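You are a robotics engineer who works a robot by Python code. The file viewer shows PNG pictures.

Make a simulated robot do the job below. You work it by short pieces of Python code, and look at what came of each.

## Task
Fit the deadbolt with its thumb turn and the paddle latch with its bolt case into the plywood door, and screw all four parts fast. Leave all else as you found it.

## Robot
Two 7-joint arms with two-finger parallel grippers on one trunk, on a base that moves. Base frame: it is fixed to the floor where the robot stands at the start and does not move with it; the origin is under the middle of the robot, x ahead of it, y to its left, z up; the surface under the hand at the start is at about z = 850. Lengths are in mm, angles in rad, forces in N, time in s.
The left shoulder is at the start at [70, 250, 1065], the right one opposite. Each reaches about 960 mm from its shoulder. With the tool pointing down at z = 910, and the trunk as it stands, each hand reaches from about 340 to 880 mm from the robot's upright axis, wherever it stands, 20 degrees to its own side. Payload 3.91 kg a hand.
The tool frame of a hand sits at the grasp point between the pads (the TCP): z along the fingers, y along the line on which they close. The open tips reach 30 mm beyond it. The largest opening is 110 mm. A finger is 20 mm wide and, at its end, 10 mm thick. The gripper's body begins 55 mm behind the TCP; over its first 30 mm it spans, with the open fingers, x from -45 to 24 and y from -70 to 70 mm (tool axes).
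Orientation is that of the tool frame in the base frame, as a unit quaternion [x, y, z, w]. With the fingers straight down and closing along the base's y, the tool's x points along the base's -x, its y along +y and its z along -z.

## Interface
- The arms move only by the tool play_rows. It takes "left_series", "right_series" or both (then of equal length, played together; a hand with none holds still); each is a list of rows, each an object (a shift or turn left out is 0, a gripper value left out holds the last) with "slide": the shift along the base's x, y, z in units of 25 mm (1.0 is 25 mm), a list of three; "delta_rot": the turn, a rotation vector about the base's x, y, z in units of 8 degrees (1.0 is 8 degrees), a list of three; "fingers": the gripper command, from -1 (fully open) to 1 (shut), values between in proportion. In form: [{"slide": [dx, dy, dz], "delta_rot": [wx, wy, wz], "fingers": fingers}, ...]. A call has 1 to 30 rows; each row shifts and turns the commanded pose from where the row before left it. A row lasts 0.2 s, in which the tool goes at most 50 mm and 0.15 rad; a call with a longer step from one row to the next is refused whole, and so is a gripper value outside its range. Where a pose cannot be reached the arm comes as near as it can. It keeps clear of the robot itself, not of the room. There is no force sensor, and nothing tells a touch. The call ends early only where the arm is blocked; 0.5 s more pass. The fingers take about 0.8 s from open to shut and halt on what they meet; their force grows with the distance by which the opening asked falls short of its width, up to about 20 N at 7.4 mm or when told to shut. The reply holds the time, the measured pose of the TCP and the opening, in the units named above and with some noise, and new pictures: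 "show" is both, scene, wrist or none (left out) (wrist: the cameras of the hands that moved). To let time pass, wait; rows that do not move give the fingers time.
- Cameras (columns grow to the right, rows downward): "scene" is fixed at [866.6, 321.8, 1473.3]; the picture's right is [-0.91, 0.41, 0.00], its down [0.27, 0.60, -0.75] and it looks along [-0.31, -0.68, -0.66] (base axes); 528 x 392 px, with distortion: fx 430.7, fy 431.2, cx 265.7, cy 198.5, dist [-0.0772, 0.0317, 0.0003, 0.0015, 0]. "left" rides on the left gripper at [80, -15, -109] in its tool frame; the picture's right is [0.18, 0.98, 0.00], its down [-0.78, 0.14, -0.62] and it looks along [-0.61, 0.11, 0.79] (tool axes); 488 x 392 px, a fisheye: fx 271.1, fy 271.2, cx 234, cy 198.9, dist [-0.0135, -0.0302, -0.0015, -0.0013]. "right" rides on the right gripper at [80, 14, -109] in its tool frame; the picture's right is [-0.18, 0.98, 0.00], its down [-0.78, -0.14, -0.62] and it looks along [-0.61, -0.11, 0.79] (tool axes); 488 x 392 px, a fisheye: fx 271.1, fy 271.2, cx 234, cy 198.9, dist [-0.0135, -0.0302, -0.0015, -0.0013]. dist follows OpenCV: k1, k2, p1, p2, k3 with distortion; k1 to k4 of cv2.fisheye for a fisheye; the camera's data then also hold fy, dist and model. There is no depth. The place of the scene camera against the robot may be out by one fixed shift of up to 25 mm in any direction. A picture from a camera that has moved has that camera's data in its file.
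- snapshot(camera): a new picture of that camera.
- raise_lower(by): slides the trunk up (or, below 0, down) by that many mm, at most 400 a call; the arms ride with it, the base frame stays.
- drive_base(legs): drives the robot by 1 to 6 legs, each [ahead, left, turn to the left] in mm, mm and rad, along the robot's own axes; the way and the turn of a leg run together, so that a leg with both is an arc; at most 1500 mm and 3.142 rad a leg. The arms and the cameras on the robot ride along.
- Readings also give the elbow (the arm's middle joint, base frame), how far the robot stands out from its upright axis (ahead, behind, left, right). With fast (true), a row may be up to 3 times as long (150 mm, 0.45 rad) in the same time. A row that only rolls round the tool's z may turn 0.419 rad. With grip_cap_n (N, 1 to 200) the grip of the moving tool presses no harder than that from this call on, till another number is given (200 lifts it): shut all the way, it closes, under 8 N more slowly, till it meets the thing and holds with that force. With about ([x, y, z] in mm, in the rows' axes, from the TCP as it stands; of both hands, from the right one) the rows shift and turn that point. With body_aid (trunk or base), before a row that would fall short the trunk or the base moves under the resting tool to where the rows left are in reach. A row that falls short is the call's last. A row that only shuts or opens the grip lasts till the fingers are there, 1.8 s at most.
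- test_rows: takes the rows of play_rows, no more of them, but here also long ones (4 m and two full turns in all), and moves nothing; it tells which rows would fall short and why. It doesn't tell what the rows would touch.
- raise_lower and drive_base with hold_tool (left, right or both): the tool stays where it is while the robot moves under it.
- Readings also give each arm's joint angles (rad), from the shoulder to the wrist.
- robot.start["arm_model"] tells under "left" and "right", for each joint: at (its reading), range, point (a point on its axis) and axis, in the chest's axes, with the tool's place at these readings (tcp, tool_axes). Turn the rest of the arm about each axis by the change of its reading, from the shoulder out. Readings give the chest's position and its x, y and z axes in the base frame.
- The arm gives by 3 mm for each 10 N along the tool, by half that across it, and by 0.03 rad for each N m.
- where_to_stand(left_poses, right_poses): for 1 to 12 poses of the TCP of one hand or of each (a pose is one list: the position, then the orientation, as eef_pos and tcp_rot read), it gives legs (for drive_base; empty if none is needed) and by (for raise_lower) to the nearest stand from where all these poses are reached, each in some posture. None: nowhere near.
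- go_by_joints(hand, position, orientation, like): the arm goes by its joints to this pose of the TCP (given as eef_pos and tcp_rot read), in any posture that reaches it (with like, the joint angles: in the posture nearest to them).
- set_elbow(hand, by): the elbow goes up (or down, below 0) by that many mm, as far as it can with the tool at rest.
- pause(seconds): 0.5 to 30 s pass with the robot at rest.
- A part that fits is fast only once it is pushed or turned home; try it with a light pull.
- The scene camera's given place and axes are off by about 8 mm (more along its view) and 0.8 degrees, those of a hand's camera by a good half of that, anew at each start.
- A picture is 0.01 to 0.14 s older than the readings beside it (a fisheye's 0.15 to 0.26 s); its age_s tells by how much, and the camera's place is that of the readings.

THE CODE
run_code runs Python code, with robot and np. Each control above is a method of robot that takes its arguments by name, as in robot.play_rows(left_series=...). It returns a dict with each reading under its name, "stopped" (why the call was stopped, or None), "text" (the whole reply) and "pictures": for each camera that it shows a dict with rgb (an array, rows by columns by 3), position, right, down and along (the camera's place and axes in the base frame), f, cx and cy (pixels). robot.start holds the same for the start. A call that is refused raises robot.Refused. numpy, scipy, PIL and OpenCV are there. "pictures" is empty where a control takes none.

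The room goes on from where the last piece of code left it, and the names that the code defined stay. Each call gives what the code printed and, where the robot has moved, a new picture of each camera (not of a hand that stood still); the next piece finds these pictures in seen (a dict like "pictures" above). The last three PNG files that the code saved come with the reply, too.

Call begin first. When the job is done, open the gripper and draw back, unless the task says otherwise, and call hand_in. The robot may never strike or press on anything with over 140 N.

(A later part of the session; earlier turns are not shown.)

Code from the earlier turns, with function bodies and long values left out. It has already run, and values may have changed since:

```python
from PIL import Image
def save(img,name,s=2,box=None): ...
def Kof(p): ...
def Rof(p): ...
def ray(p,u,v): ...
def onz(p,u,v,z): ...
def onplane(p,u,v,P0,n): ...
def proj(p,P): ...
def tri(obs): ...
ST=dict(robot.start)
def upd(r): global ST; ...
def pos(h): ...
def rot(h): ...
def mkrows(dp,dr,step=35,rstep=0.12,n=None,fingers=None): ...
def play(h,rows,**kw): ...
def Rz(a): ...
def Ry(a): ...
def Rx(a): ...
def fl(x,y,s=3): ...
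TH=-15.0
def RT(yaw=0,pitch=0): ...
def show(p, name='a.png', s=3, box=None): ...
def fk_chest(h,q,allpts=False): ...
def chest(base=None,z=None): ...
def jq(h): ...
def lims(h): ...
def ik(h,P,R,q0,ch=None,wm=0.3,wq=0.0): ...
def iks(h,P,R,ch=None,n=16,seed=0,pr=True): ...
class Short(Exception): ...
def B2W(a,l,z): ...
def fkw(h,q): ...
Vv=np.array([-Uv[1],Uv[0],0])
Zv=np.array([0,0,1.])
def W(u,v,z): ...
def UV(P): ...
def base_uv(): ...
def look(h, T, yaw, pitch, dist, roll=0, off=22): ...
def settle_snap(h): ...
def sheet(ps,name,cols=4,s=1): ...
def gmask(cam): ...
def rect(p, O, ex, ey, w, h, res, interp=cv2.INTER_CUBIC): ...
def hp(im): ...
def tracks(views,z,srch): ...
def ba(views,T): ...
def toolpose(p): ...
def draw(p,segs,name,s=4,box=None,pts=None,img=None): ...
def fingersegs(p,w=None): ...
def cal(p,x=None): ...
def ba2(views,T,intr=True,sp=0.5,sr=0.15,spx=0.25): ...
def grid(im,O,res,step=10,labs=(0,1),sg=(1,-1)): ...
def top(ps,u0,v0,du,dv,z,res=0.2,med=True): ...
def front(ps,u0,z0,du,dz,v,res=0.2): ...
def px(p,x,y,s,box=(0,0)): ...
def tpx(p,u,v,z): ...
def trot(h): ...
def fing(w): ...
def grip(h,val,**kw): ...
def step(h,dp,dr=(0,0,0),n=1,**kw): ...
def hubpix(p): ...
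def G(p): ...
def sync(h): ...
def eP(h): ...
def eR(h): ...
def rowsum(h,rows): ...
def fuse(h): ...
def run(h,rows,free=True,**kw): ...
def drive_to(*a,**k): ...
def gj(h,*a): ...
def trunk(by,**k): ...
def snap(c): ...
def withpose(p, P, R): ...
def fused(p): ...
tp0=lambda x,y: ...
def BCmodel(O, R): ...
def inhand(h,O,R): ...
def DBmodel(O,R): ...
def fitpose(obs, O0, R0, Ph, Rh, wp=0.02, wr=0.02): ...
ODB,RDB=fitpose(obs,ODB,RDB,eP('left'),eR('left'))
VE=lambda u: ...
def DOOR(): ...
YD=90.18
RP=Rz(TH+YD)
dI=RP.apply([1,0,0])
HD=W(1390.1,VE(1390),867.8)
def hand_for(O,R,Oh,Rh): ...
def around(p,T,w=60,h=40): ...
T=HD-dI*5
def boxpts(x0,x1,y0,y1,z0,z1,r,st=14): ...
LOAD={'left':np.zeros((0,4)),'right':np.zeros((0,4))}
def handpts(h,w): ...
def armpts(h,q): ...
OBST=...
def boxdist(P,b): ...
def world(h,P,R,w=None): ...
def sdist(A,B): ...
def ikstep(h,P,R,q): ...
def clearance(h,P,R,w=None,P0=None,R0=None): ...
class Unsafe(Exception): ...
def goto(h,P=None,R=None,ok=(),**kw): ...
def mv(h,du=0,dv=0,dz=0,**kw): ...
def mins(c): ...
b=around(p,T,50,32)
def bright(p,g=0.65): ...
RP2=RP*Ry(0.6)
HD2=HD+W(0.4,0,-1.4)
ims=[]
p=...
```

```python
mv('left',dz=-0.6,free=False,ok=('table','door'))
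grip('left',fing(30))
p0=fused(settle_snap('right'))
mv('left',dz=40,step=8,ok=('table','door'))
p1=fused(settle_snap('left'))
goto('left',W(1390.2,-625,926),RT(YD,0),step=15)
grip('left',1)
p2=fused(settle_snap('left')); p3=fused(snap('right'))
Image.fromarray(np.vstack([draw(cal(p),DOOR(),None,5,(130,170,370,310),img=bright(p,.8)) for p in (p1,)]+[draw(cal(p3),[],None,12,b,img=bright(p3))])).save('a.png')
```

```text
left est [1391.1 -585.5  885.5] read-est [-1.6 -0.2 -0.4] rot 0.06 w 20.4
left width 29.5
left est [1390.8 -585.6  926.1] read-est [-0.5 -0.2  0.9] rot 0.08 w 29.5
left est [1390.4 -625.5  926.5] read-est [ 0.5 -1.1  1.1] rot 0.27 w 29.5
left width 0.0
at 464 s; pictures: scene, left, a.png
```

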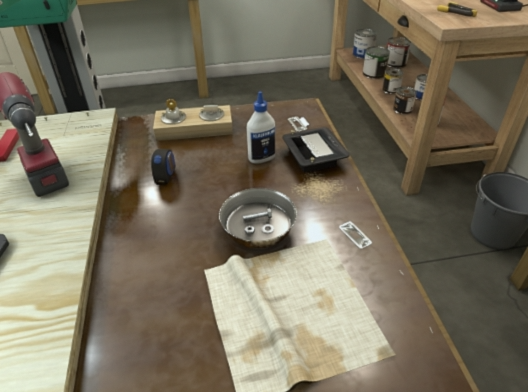

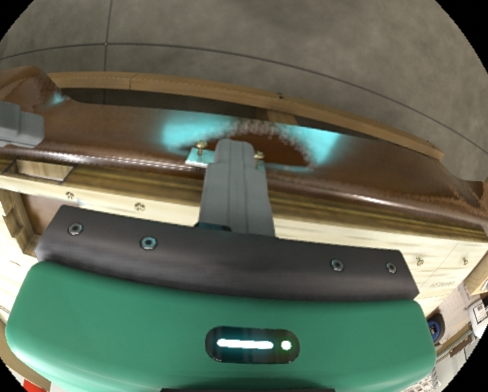

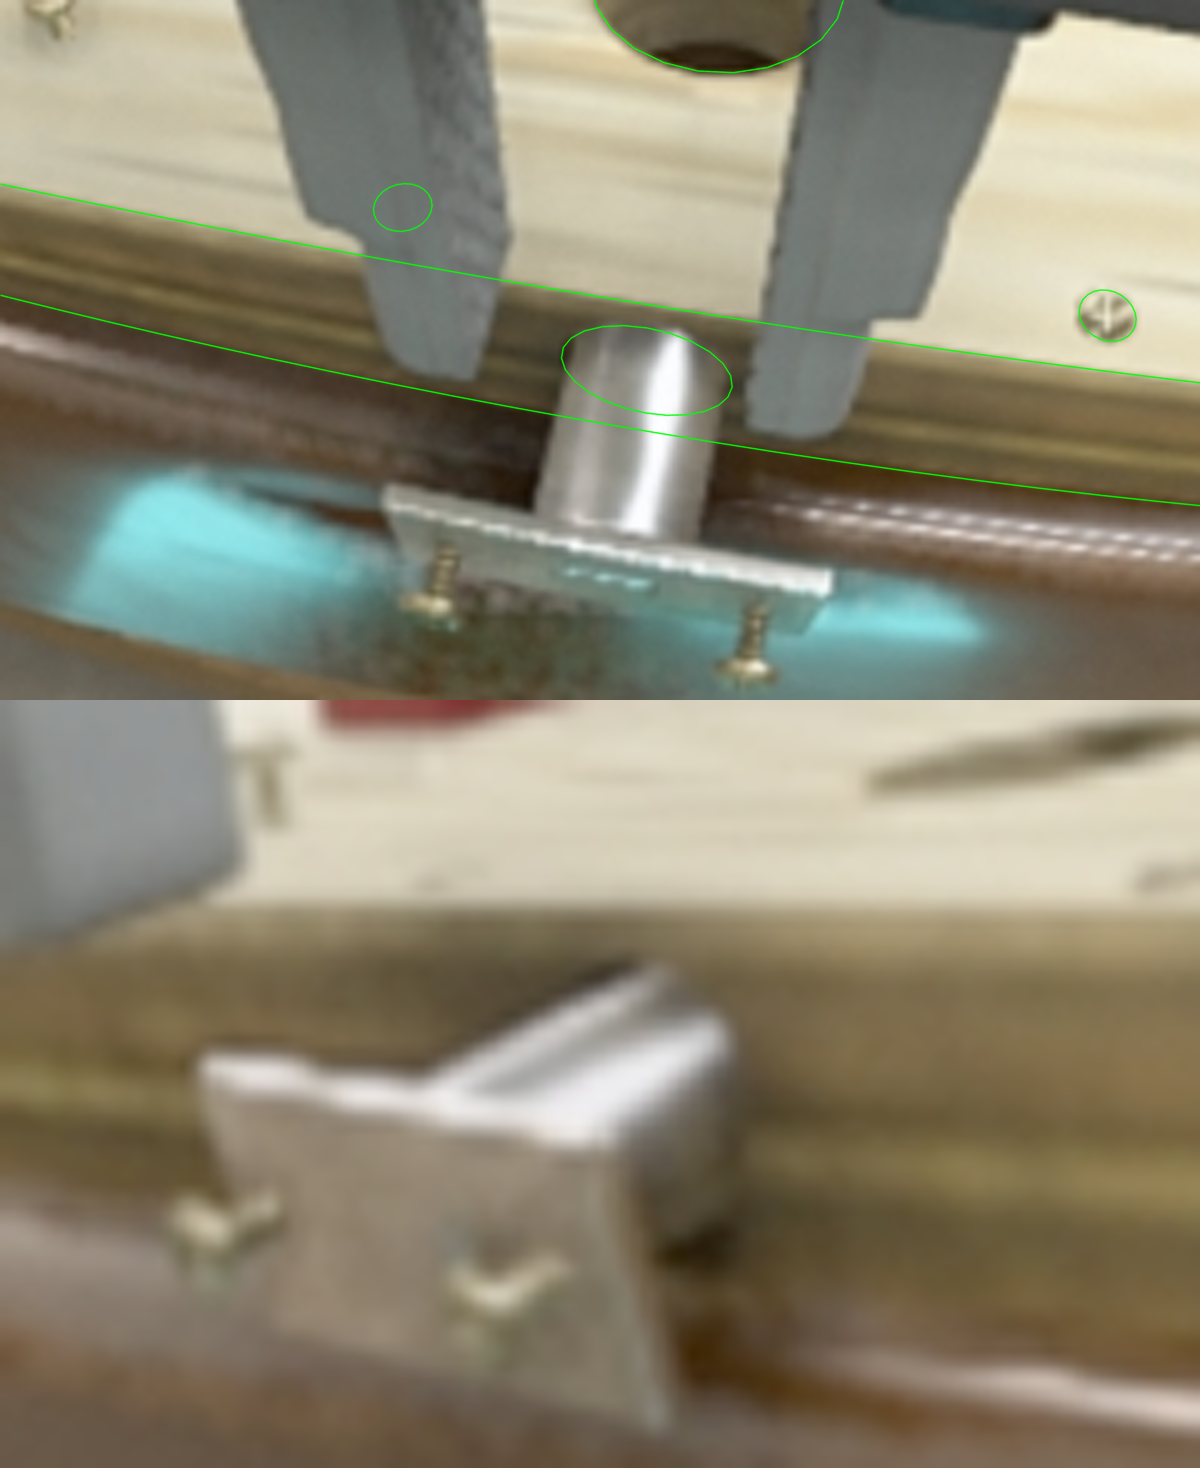

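```python
goto('left',W(1390.2,-622,889),RT(YD,0),step=10,ok=('table','door'))
ims=[]
for v in (-608,-598,-590,-587):
    goto('left',W(1390.2,v,889),step=3,free=False,ok=('table','door'))
    p=fused(settle_snap('right')); ims.append(draw(cal(p),[],None,7,b,img=bright(p)))
    if abs((pos('left')-eP('left'))@dI)>2.6: print('push back'); break
sheet(ims,'a.png',2,1)
```

```text
left est [1390.  -621.7  888.7] read-est [-0.5  0.8 -0.9] rot 0.19 w 0.0
left est [1390.2 -608.   889. ] read-est [-0.7  0.2 -0.3] rot 0.19 w 0.0
left est [1390.2 -598.   889. ] read-est [-2.6 -0.7 -0.8] rot 0.21 w 0.0
left est [1390.2 -590.   889. ] read-est [-2.2 -0.9 -0.2] rot 0.10 w 0.0
left est [1390.2 -587.   889. ] read-est [-1.3 -0.   0.3] rot 0.15 w 0.0
at 472 s; pictures: scene, left, a.png
```

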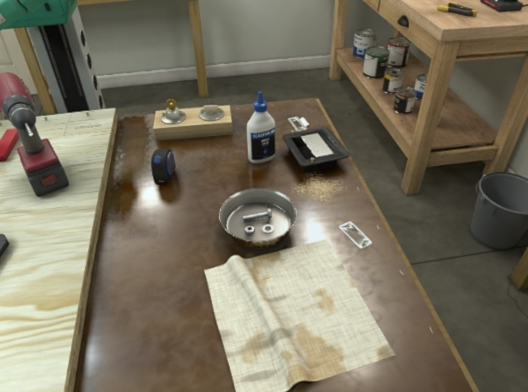

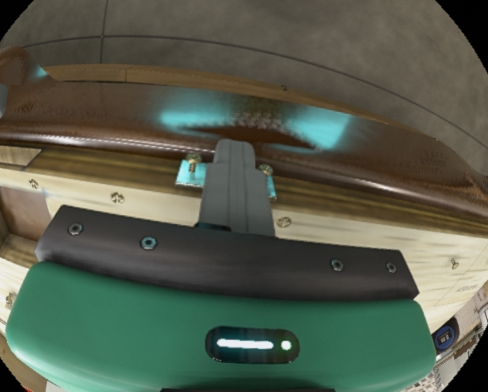

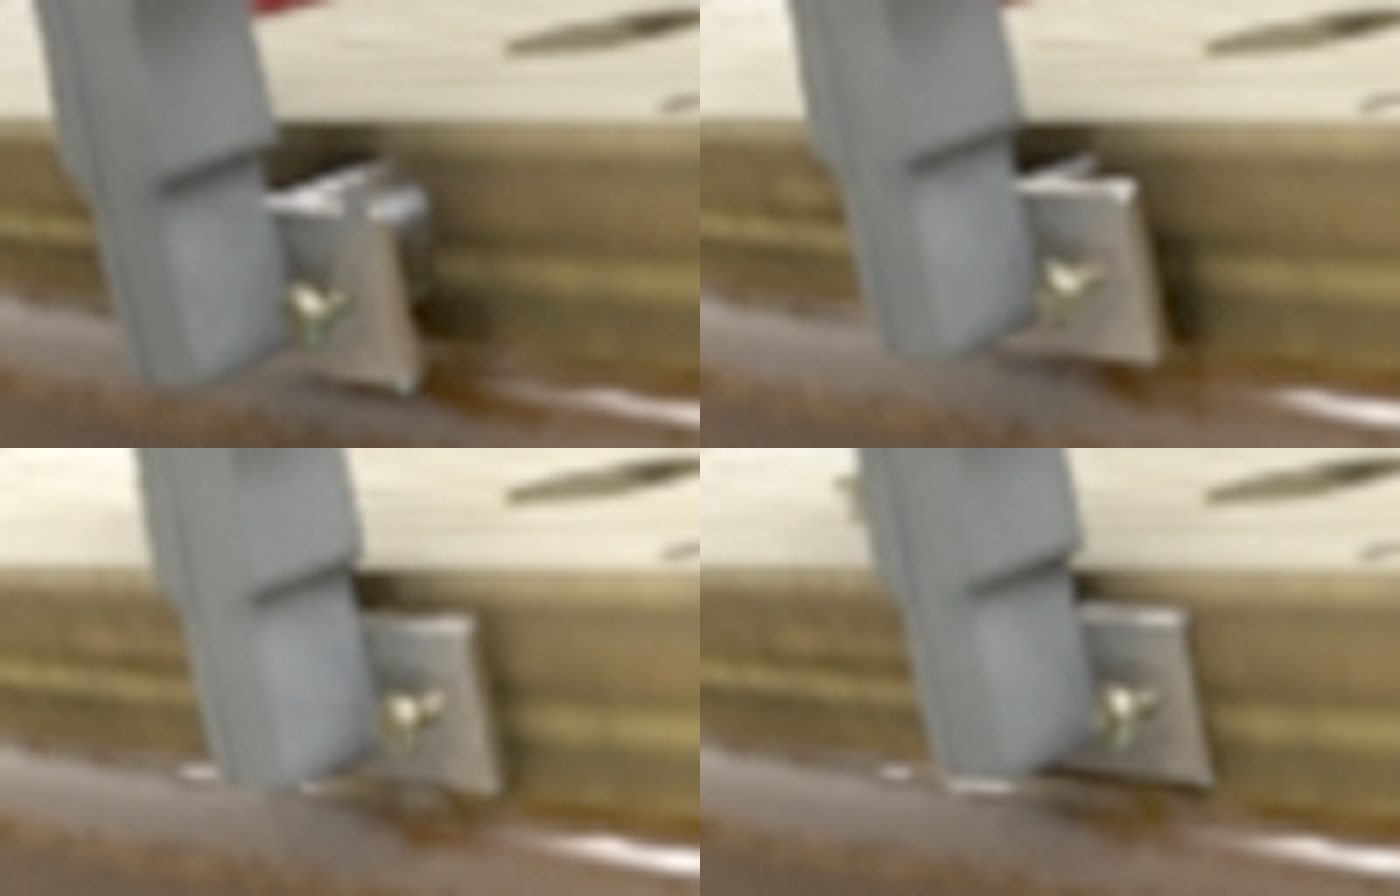

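```python
for v in (-585.5,-584.3):
    goto('left',W(1390.2,v,889),step=1.5,free=False,ok=('table','door'))
goto('left',W(1390.2,-615,889),step=8,ok=('table','door'))
goto('right',W(1620,-640,1000),RT(100,20),step=25)
goto('right',W(1640,-620,1100),RT(90,5),step=25)
grip('left',-1)
P,R=look('left',HD,90,45,190,0,25); goto('left',P,R,step=20); pf=fused(settle_snap('left'))
goto('left',W(1390,-600,980),RT(90,0))
P,R=look('left',W(1390,-540,885),90,-27,190,0,27); goto('left',P,R,step=20); pt=fused(settle_snap('left')); print(UV(pt['position']))
Image.fromarray(np.hstack([top([pt],1340,-480,100,120,875,0.14)[:850],np.vstack([front([pf],1340,897,100,59.6,-576.5,0.14)[:425],front([pf],1340,897,100,59.6,-586,0.14)[:425]])])).save('a.png')
```

```text
left est [1390.2 -585.5  889. ] read-est [-1.5 -1.5  0.3] rot 0.26 w 0.0
left est [1390.2 -584.3  889. ] read-est [-1.5 -2.7  0.3] rot 0.26 w 0.0
left est [1389.6 -614.8  888.7] read-est [-1.1  0.5 -0.5] rot 0.11 w 0.0
right est [1619.4 -639.6 1000.9] read-est [-0.4  0.3  0.7] rot 0.09 w 0.1
right est [1640.3 -620.7 1099.7] read-est [ 0.3 -0.6 -0.3] rot 0.19 w 0.1
left width 110.1
left est [1375.3 -619.3  912.2] read-est [ 0.2 -0.7 -0.1] rot 0.04 w 110.1
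left est [1389.5 -600.5  980.8] read-est [-0.3 -0.3  0.5] rot 0.10 w 110.1
left est [1375.1 -516.6  941.2] read-est [ 0.1  1.2 -0.3] rot 0.04 w 110.1
[1390.2 -539.  1074.7]
at 484 s; pictures: scene, right, left, a.png
```

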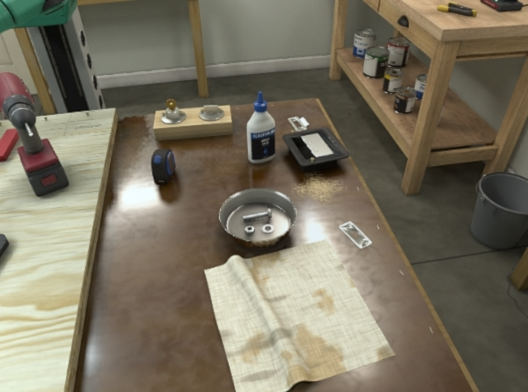

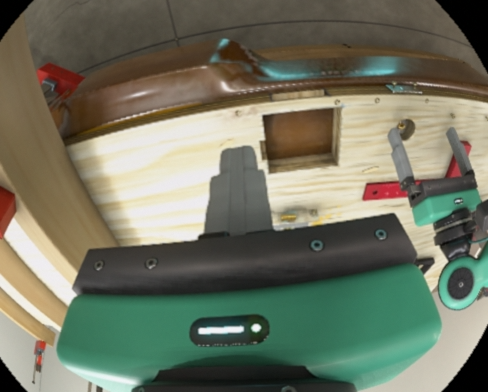

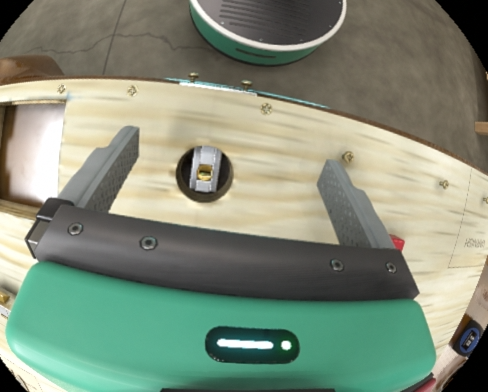

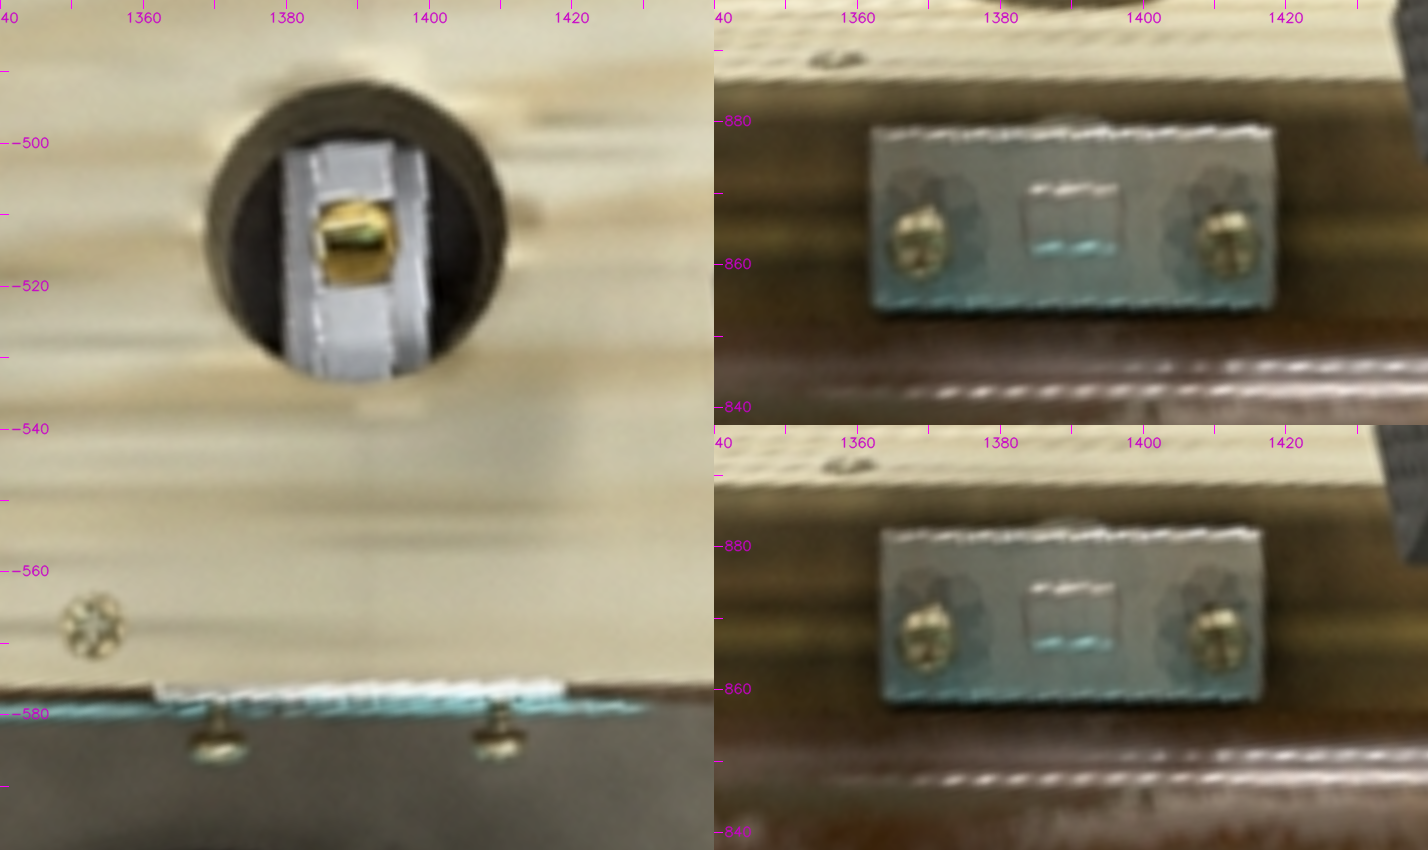

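```python
goto('left',W(1350,-560,1060),RT(90,0))
goto('left',W(900,-600,1080),RT(90,0))
drive_to(1050,-1100,90)
T=W(718,-482,905)
TT=[]
for yaw,pitch,dist,off in [(90,-25,205,25),(90,25,215,25),(160,15,215,25)]:
    P,R=look('left',T,yaw,pitch,dist,0,off); print(UV(P))
    goto('left',P,R)
    TT.append(fused(settle_snap('left')))
Image.fromarray(top([TT[0]],665,-430,110,110,900,0.13)).save('a.png')
Image.fromarray(np.hstack([draw(cal(p),[],None,6,around(p,T,60,60)) for p in TT[1:]])).save('b.png'); print([around(p,T,60,60) for p in TT[1:]])
```

```text
left est [1349.7 -561.2 1060.9] read-est [-0.2 -0.8  0.6] rot 0.14 w 110.1
left est [ 899.9 -599.8 1078.7] read-est [-0.   0.  -0.1] rot 0.02 w 110.1
base [ 1051.2 -1106.     89.5] stopped None []
[ 703.  -455.6  977.4]
UNSAFE left {'block': np.float64(-3.3)}
Traceback (most recent call last):
  File "code72", line 8, in <module>
    goto('left',P,R)
    ~~~~^^^^^^^^^^^^
  File "code62", line 46, in goto
    if bad: print('UNSAFE',h,bad); raise Unsafe()
                                   ^^^^^^^^^^^^^^
Unsafe
at 491 s; pictures: scene, right, left
```

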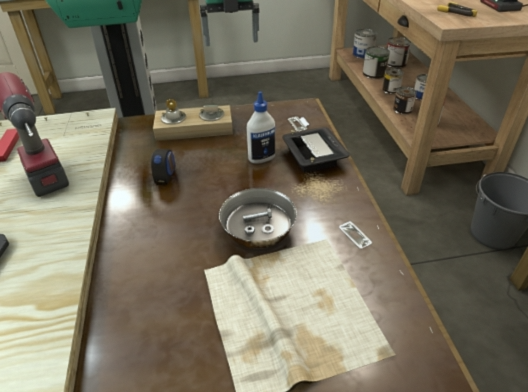

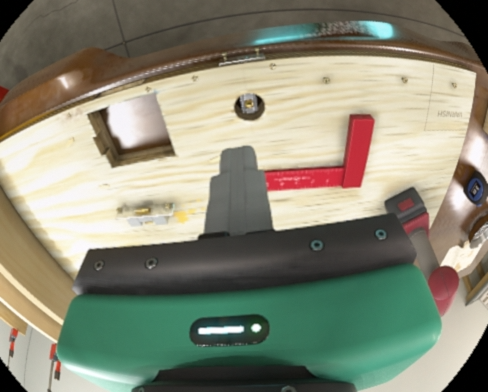

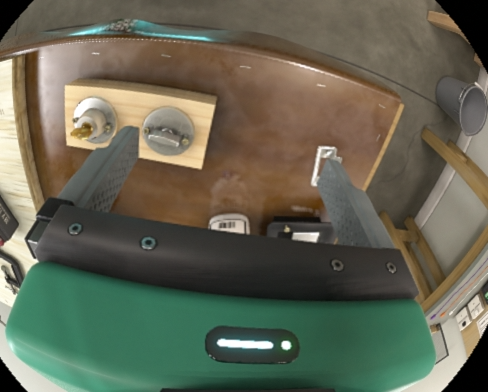

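```python
T=W(718,-482,905)
TT=[]
for yaw,pitch,dist,off in [(90,-25,218,25),(90,30,215,25),(20,15,225,25)]:
    P,R=look('left',T,yaw,pitch,dist,0,off); print(UV(P))
    goto('left',P,R)
    TT.append(fused(settle_snap('left')))
Image.fromarray(top([TT[0]],665,-430,110,110,900,0.13)).save('a.png')
Image.fromarray(np.hstack([draw(cal(p),[],None,6,around(p,T,60,60)) for p in TT[1:]])).save('b.png'); print([around(p,T,60,60) for p in TT[1:]])
```

```text
[ 703.  -455.6  990.4]
left est [ 704.1 -455.1  991.4] read-est [0.5 0.2 0.5] rot 0.09 w 110.1
[ 703.  -534.3  973.9]
UNSAFE left {'block': np.float64(-4.6)}
Traceback (most recent call last):
  File "code73", line 5, in <module>
    goto('left',P,R)
    ~~~~^^^^^^^^^^^^
  File "code62", line 46, in goto
    if bad: print('UNSAFE',h,bad); raise Unsafe()
                                   ^^^^^^^^^^^^^^
Unsafe
at 493 s; pictures: scene, left
```

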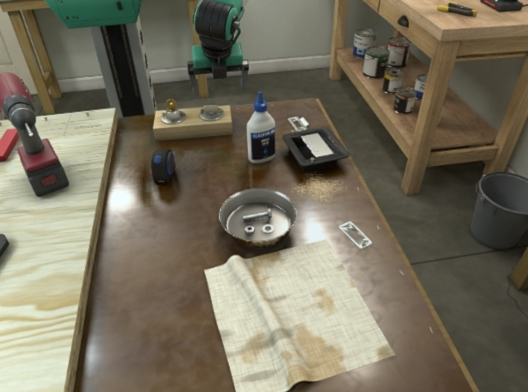

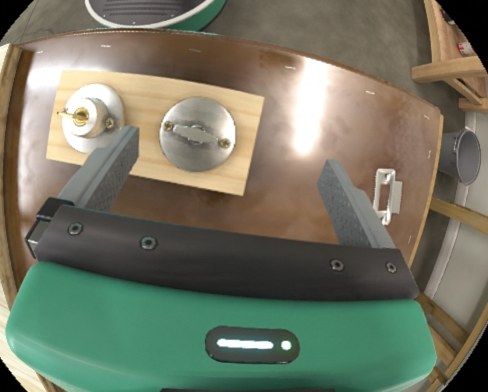

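```python
OBST['block']=(675,885,-535,-435,850,925); OBST['key']=(795,870,-520,-450,890,955)
for yaw,pitch,dist,off in [(90,30,215,25),(20,15,225,25)]:
    P,R=look('left',T,yaw,pitch,dist,0,off); print(UV(P))
    goto('left',P,R)
    TT.append(fused(settle_snap('left')))
Image.fromarray(top([TT[0]],675,-430,110,110,900,0.13)).save('a.png')
Image.fromarray(np.hstack([draw(cal(p),[],None,6,around(p,T,60,60)) for p in TT[1:]])).save('b.png'); print([around(p,T,60,60) for p in TT[1:]])
```

```text
[ 703.  -534.3  973.9]
left est [ 703.2 -534.   975.3] read-est [0.1 0.1 0.5] rot 0.05 w 110.1
[ 676.1 -481.3  992.8]
left est [ 675.3 -481.7  991.8] read-est [-0.2 -0.1 -0.3] rot 0.04 w 110.1
[(216, 203, 336, 323), (215, 199, 335, 319)]
at 499 s; pictures: scene, left, a.png, b.png
```

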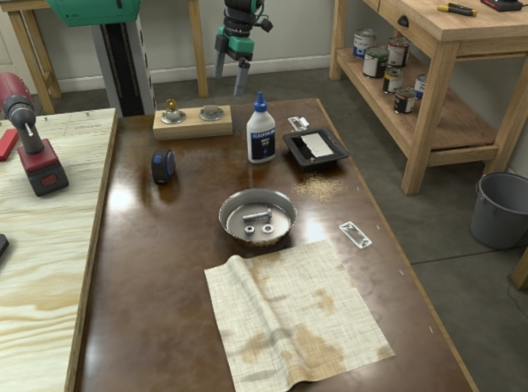

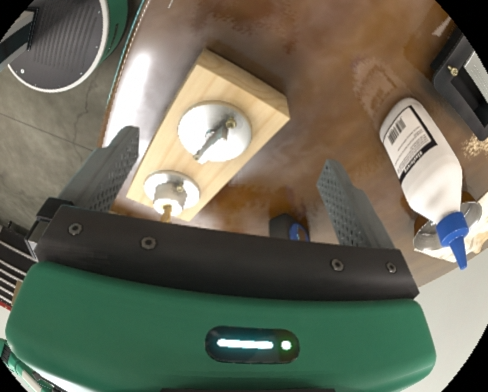

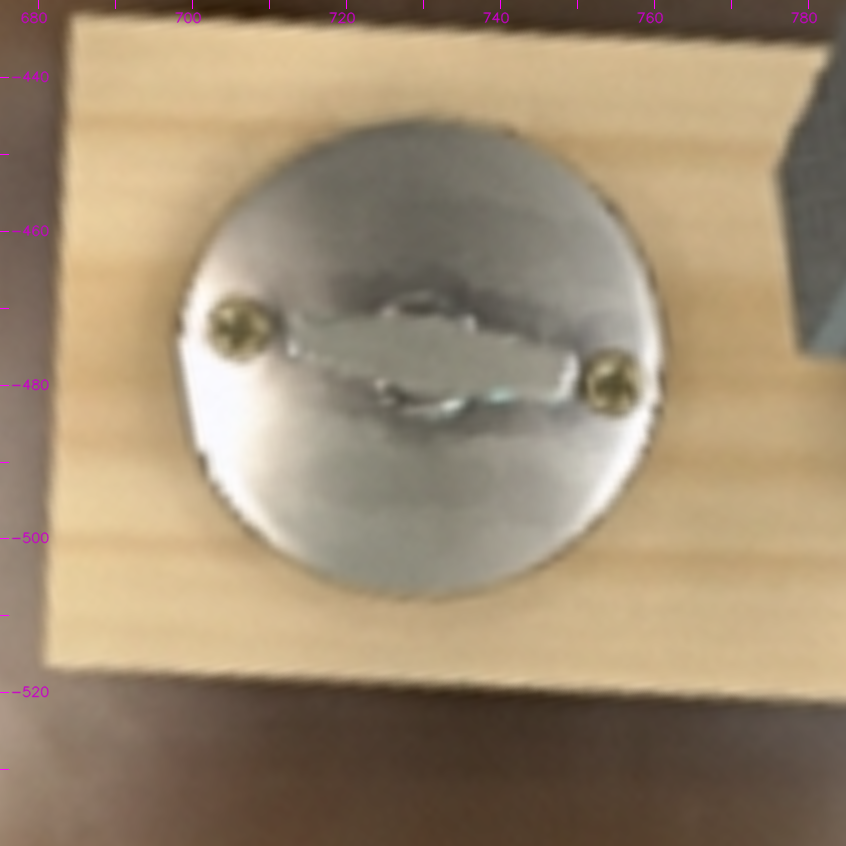

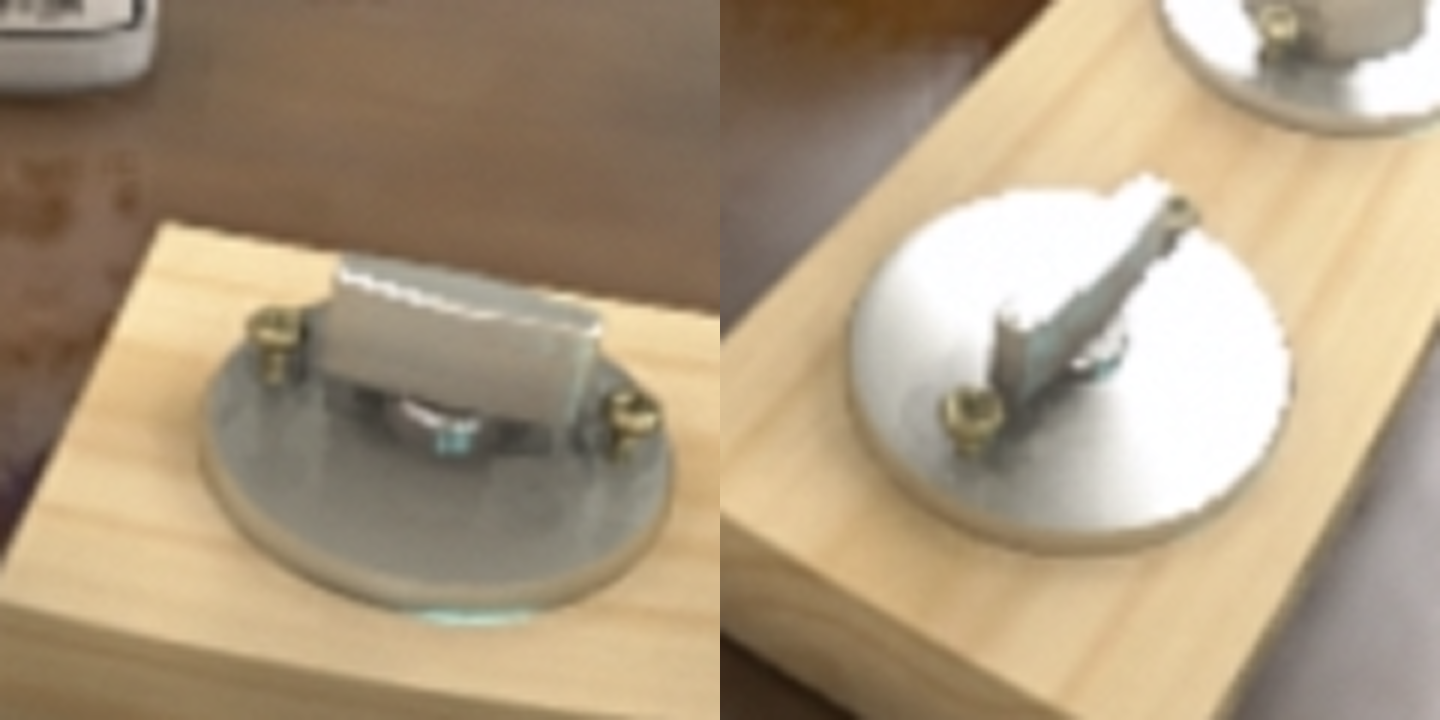

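```python
tq=lambda x,y: tpx(TT[0],675+x*.13,-430-y*.13,900)
b1=(216,203); b2_=(215,199)
TTp={}
for n,o in dict(
  s1=[tq(239,327),px(TT[1],273,328,6,b1),px(TT[2],972-720,408,6,b2_)],
  s2=[tq(613,382),px(TT[1],635,412,6,b1),px(TT[2],1180-720,210,6,b2_)],
  w1=[tq(288,335),px(TT[1],342,263,6,b1),px(TT[2],1010-720,315,6,b2_)],
  w2=[tq(574,376),px(TT[1],601,320,6,b1),px(TT[2],1158-720,182,6,b2_)],
  blk=[tq(46,665),px(TT[1],-2,600,6,b1)],blk2=[tq(73,13),px(TT[1],163,222,6,b1)]).items():
    X,e=tri(o); TTp[n]=X; print(n,UV(X),e)
d=UV(TTp['s2']-TTp['s1']); print(np.degrees(np.arctan2(d[1],d[0])),np.linalg.norm(d),UV(TTp['s1']+TTp['s2'])/2,UV(TTp['w1']+TTp['w2'])/2)
```

```text
s1 [ 705.6 -472.3  901.5] [[0.6, 0.4], [-0.8, 0.1], [-0.3, -0.4]]
s2 [ 754.6 -480.   901.6] [[-0.2, -0.5], [0.1, 0.0], [0.4, 0.0]]
w1 [ 712.9 -473.2  914.4] [[-0.3, 0.6], [0.1, 0.3], [-0.6, -0.5]]
w2 [ 747.2 -478.5  914. ] [[0.4, 0.3], [0.2, -0.5], [-0.2, 0.6]]
blk [ 679.3 -518.8  887. ] [[-0.4, -0.0], [0.5, 0.1]]
blk2 [ 682.4 -429.2  887.5] [[0.2, 0.0], [-0.2, -0.1]]
-8.942460428284495 49.59661034497241 [ 730.1 -476.2  901.5] [ 730.  -475.8  914.2]
at 499 s; pictures: none, as the robot has not moved
```

```python
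yawT=-8.9; CT=W(730.05,-476.1,887.2)
PG=CT+[0,0,42.8]
goto('left',PG+[0,0,50],RT(yawT,0))
grip('left',fing(28))
goto('left',PG+[0,0,18],step=10)
def TTmodel(O,R):
    t=np.linspace(0,2*np.pi,33)
    S=[np.c_[33*np.cos(t),33*np.sin(t),0*t],[[-17.3,0,27],[17.3,0,27]]]+[np.c_[s*24.8+4*np.cos(t),4*np.sin(t),0*t+14.3] for s in(1,-1)]
    return [O+R.apply(np.array(s,float)) for s in S]
p=fused(settle_snap('left'))
draw(cal(p),TTmodel(CT,Rz(TH+yawT))+[(s,(0,255,255)) for s in fingersegs(p)],'a.png',6,(150,170,350,310));
```

```text
left est [ 731.7 -476.1  979.5] read-est [ 1.1  0.  -0.4] rot 0.11 w 110.1
left width 28.4
UNSAFE left {'block': np.float64(-4.6)}
Traceback (most recent call last):
  File "code76", line 5, in <module>
    goto('left',PG+[0,0,18],step=10)
    ~~~~^^^^^^^^^^^^^^^^^^^^^^^^^^^^
  File "code62", line 46, in goto
    if bad: print('UNSAFE',h,bad); raise Unsafe()
                                   ^^^^^^^^^^^^^^
Unsafe
at 502 s; pictures: scene, left
```

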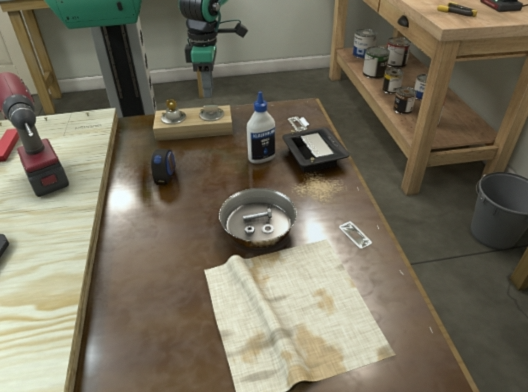

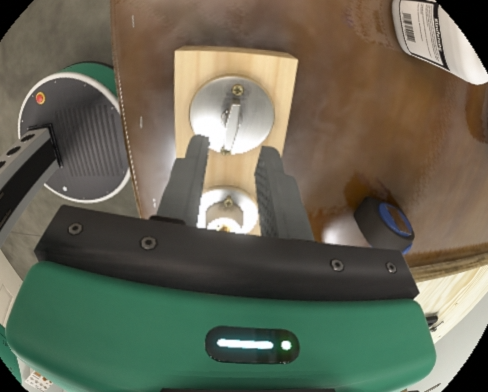

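```python
goto('left',PG+[0,0,16],step=10,ok=('block',))
def TTmodel(O,R):
    t=np.linspace(0,2*np.pi,33)
    S=[np.c_[33*np.cos(t),33*np.sin(t),0*t],[[-17.3,0,27],[17.3,0,27]]]+[np.c_[s*24.8+4*np.cos(t),4*np.sin(t),0*t+14.3] for s in(1,-1)]
    return [O+R.apply(np.array(s,float)) for s in S]
p=fused(settle_snap('left'))
draw(cal(p),TTmodel(CT,Rz(TH+yawT))+[(s,(0,255,255)) for s in fingersegs(p)],'a.png',6,(150,170,350,310));
```

```text
left est [ 729.8 -475.7  946. ] read-est [-0.3  0.6  0.1] rot 0.07 w 28.4
at 503 s; pictures: scene, left, a.png
```

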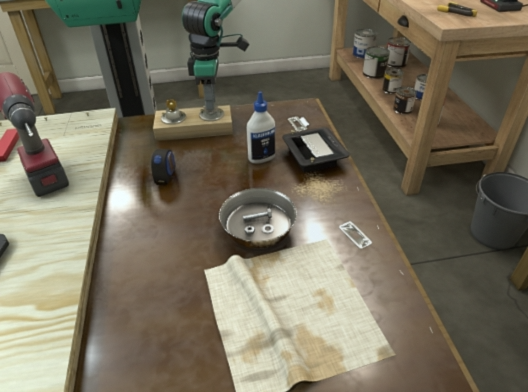

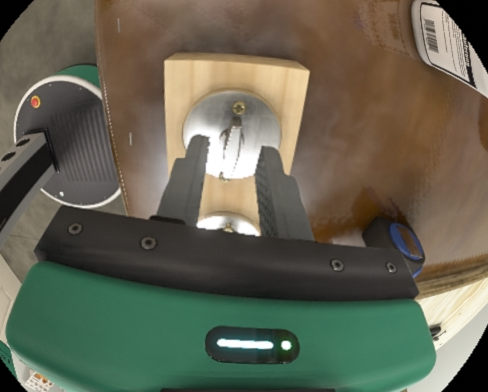

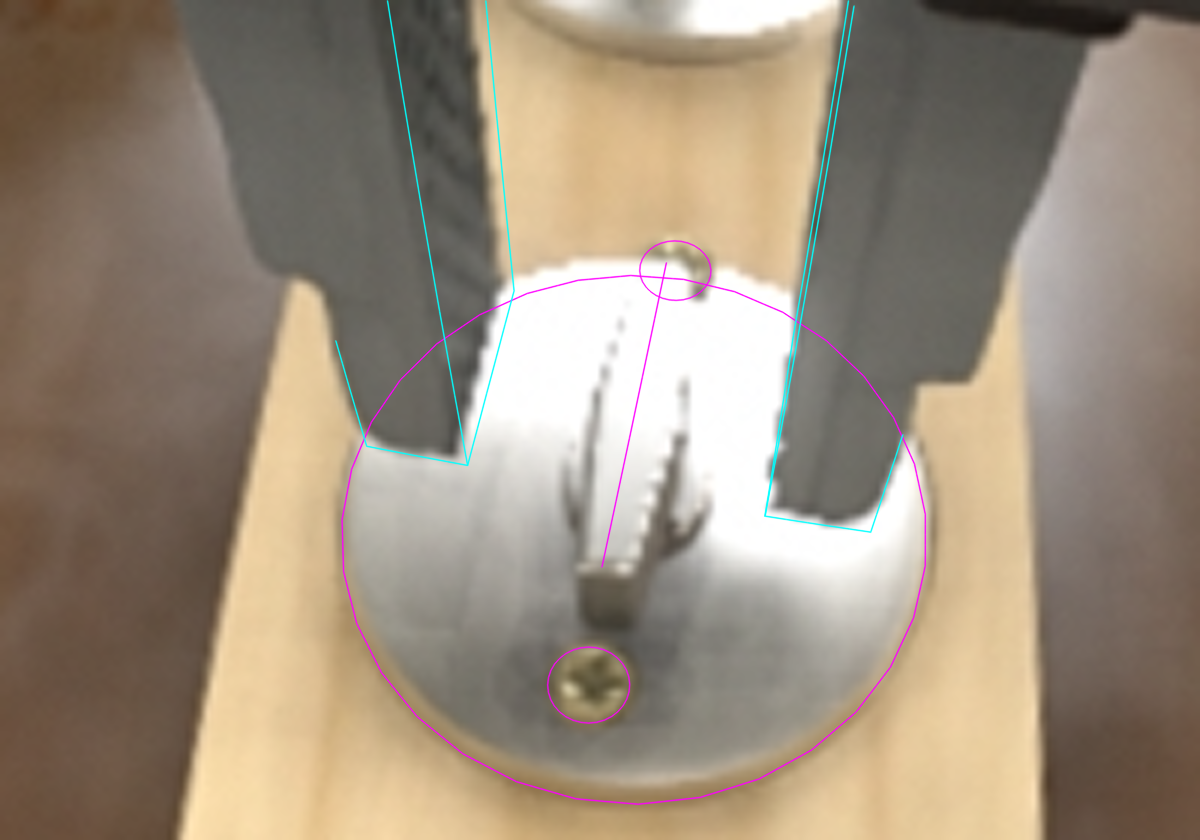

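```python
goto('left',PG+eR('left').apply([0,-0.4,0]),step=6,ok=('block',))
grip('left',1)
pA=fused(settle_snap('left'))
mv('left',dz=8,step=2,ok=('block',))
pB=fused(settle_snap('left'))
mv('left',dz=37,step=5,ok=('block',))
pC=fused(settle_snap('left'))
Image.fromarray(np.hstack([draw(cal(p),[],None,4,(180,170,320,330)) for p in (pA,pB,pC)])).save('a.png')
```

```text
left est [ 729.7 -476.3  930. ] read-est [-0.7  0.4  0. ] rot 0.05 w 28.4
left width 8.6
left est [ 729.4 -476.   938. ] read-est [-1.   0.9 -0.2] rot 0.03 w 8.6
left est [ 729.5 -475.6  975.1] read-est [0.5 1.1 0.4] rot 0.02 w 8.6
at 510 s; pictures: scene, left, a.png
```

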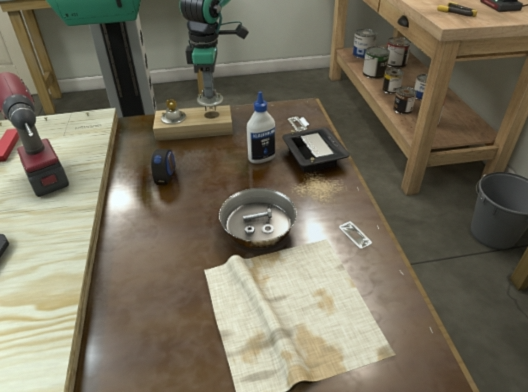

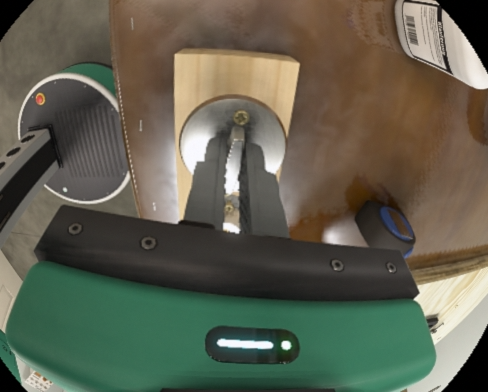

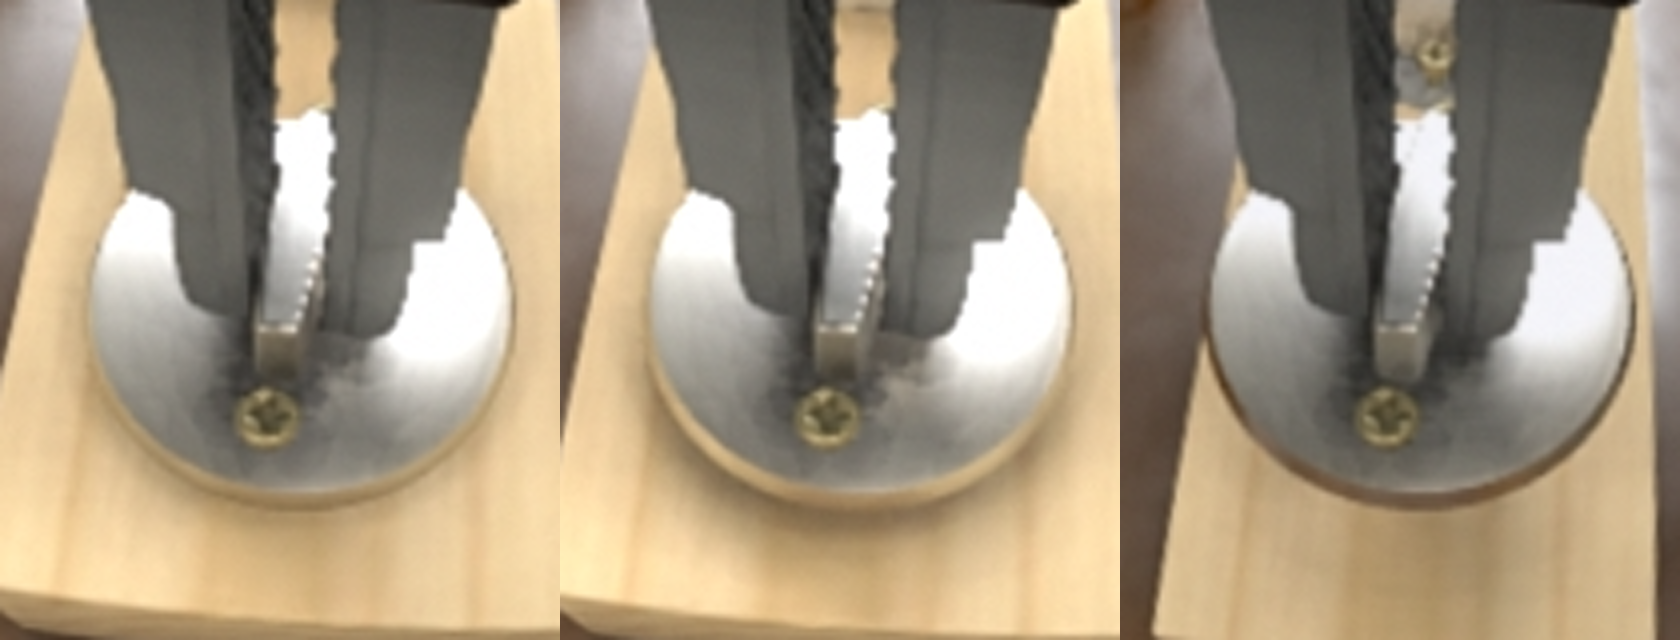

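```python
LOAD['left']=np.array([[0,0,40,33],[0,0,62,8]])
mv('left',dz=85,step=15,ok=('block',))
drive_to(1290,-1155,90)
goto('left',W(1250,-540,1040),RT(0.18,0),step=25)
goto('left',W(1389.8,-513.3,1010),RT(0.18,0),step=25)
print(jq('left').round(2).tolist())
T=eP('left')+[0,0,-55]
for P,R in [(W(1520,-600,945),RT(125,48)),(W(1530,-610,945),RT(125,48)),(W(1545,-620,945),RT(125,48))]:
    c=clearance('right',P,R); print(mins(c))
    if c['hands']>22 and c['arm-beam']>25: break
goto('right',P,R,step=20)
p=fused(settle_snap('right')); print(UV(p['position']))
b=around(p,T,60,40); pS5=p
draw(cal(p),DOOR()+TTmodel(eP('left')+eR('left').apply([0,0,42.8]),Rz(TH+.18)),'a.png',10,b,img=bright(p,.8));
```

```text
left est [ 729.  -475.7 1060.2] read-est [-1.  -0.2  0.2] rot 0.01 w 8.6
base [ 1286.9 -1148.     90. ] stopped None []
left est [1248.8 -541.2 1041. ] read-est [-0.2 -0.3  0.2] rot 0.03 w 8.6
left est [1390.5 -513.8 1009.5] read-est [ 0.4 -0.3 -0.3] rot 0.05 w 8.6
[1.83, -0.04, -1.93, 1.18, 1.95, -1.34, -0.44]
{'table': 69, 'door': 34, 'arm-beam': 51}
right est [1520.1 -601.2  943.5] read-est [ 0.  -0.3 -0.3] rot 0.04 w 0.1
[1585.3 -719.4  956. ]
at 522 s; pictures: scene, right, left, a.png
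```

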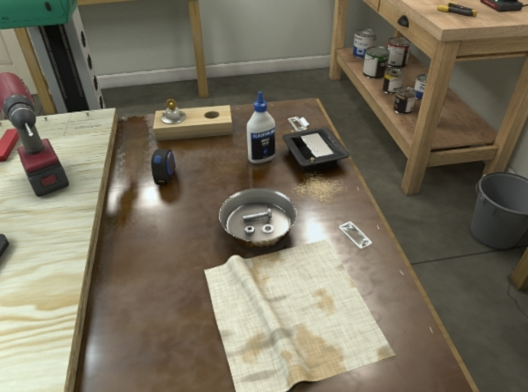

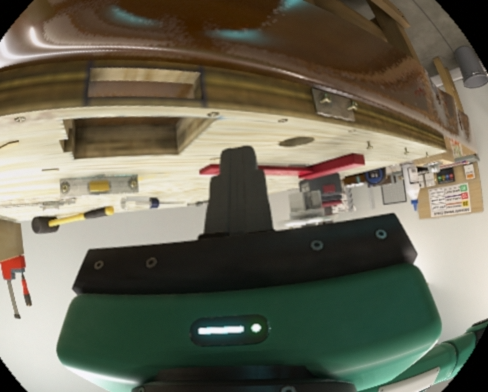

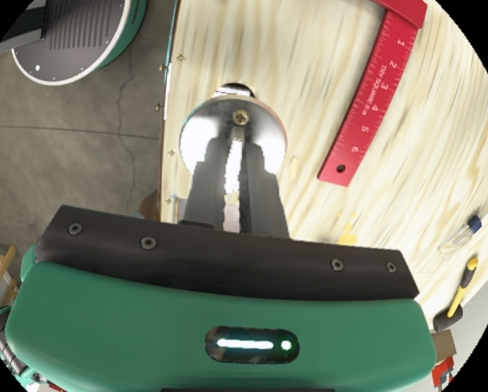

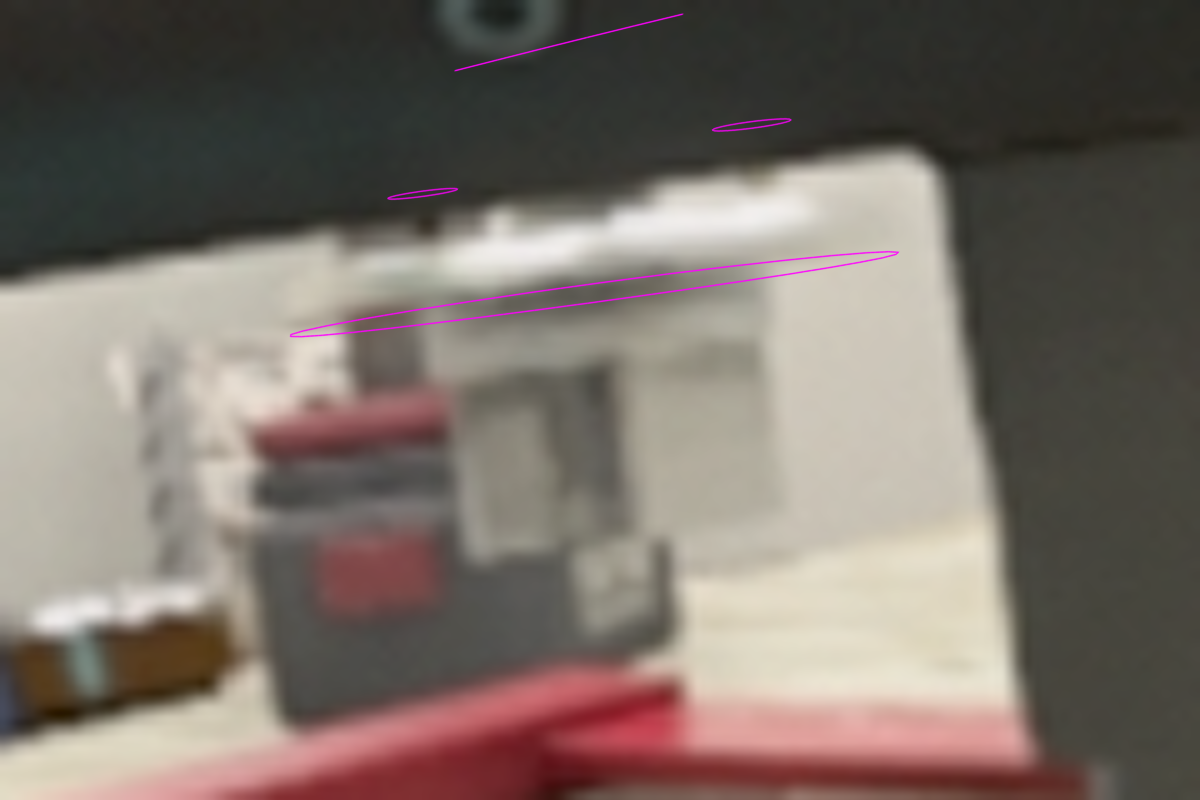

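```python
goto('right',W(1600,-640,1060),RT(150,45),step=25)
goto('left',W(1330,-660,1080),step=25)
grip('right',-1)
T=eP('left')+[0,0,-58]
for a in [(180,52,205,0,25),(180,52,220,0,25),(180,52,240,0,25)]:
    P,R=look('right',T,*a); c=clearance('right',P,R); print(UV(P),mins(c))
    if c['hands']>22 and c['arm-beam']>25: break
goto('right',P,R,step=20)
p=fused(settle_snap('right')); print(UV(p['position']))
b=around(p,T,60,40); pS5=p; TT5=(eP('left'),eR('left'))
draw(cal(p),TTmodel(eP('left')+eR('left').apply([0,0,42.8]),Rz(TH+.18)),'a.png',10,b,img=bright(p,.9)); print(b)
```

```text
right est [1599.6 -639.1 1060.4] read-est [-0.2  0.5  0.2] rot 0.04 w 0.1
left est [1330.6 -657.8 1080.3] read-est [0.3 1.2 0.2] rot 0.06 w 8.6
right width 110.0
[1395.2 -643.8 1064.4] {'hands': 25}
right est [1394.1 -644.9 1064.4] read-est [-0.4 -0.4  0. ] rot 0.02 w 110.0
[1528.8 -659.7 1068.5]
(170, 216, 290, 296)
at 531 s; pictures: scene, right, left, a.png
```

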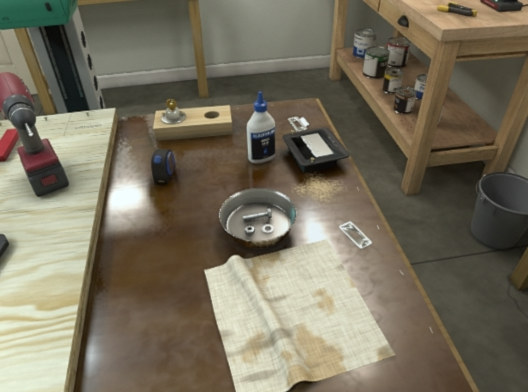

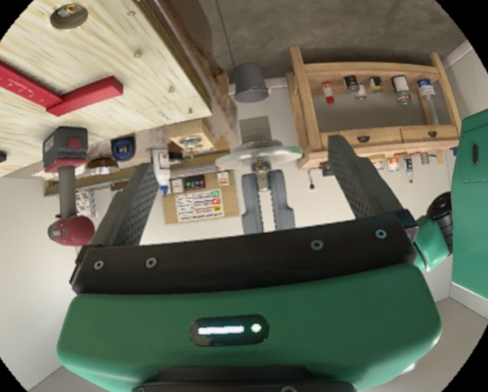

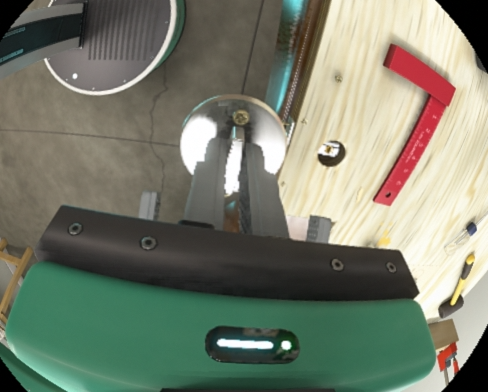

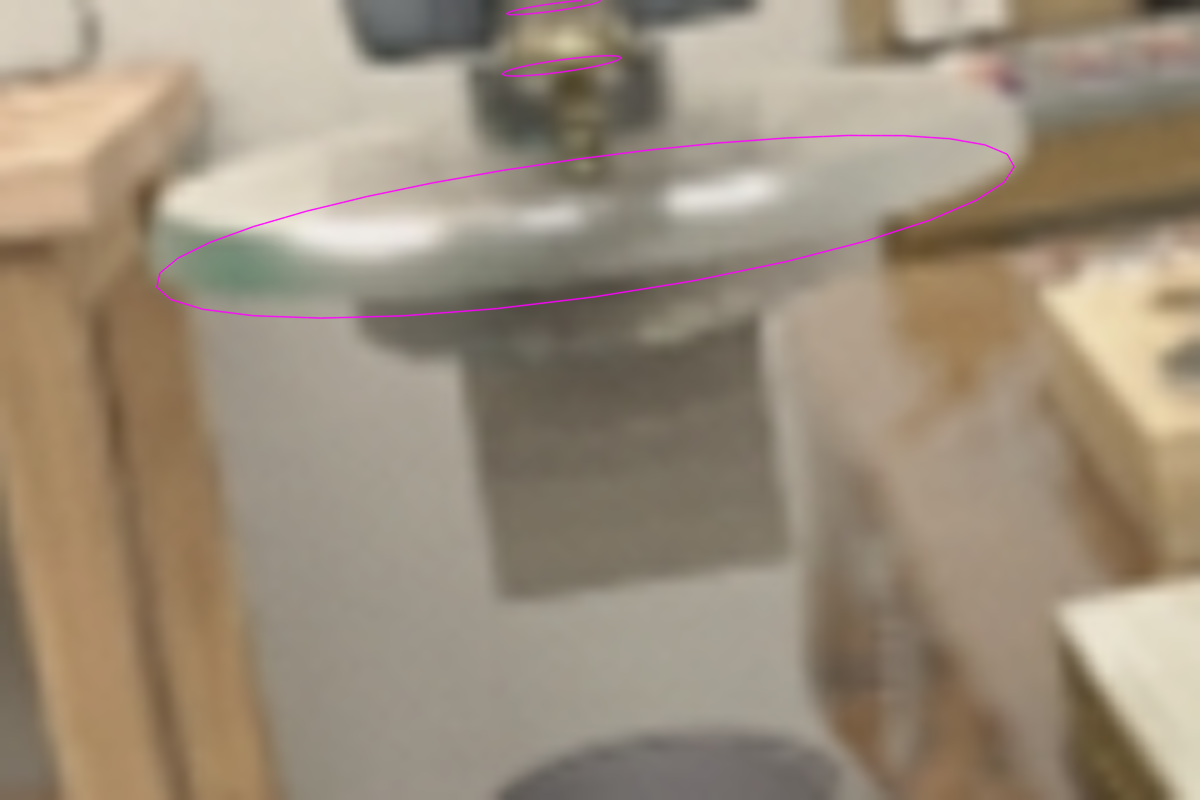

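```python
mv('right',du=45,step=20,ok=('hands',))
goto('left',None,RT(90,0),rstep=0.1)
p=fused(settle_snap('right')); print(UV(p['position']))
b=around(p,T,50,35); pS6=p; TT6=(eP('left'),eR('left'))
im,_,_=rect(cal(p),eP('left')+W(0,-40,-25),Vv,-Zv,800,550,0.1); im=np.clip((im.astype(float)-60)*1.7,0,255).astype(np.uint8)
Image.fromarray(np.vstack([grid(im,(-40,17.8),0.1),draw(cal(p),[],None,8,b)])).save('a.png')
```

```text
right est [1438.9 -644.2 1064.7] read-est [-0.2  0.8  0.3] rot 0.06 w 110.0
left est [1329.8 -658.2 1081.4] read-est [-0.2 -0.1  0.2] rot 0.04 w 8.6
[1573.8 -658.9 1068.6]
at 536 s; pictures: scene, right, left, a.png
```

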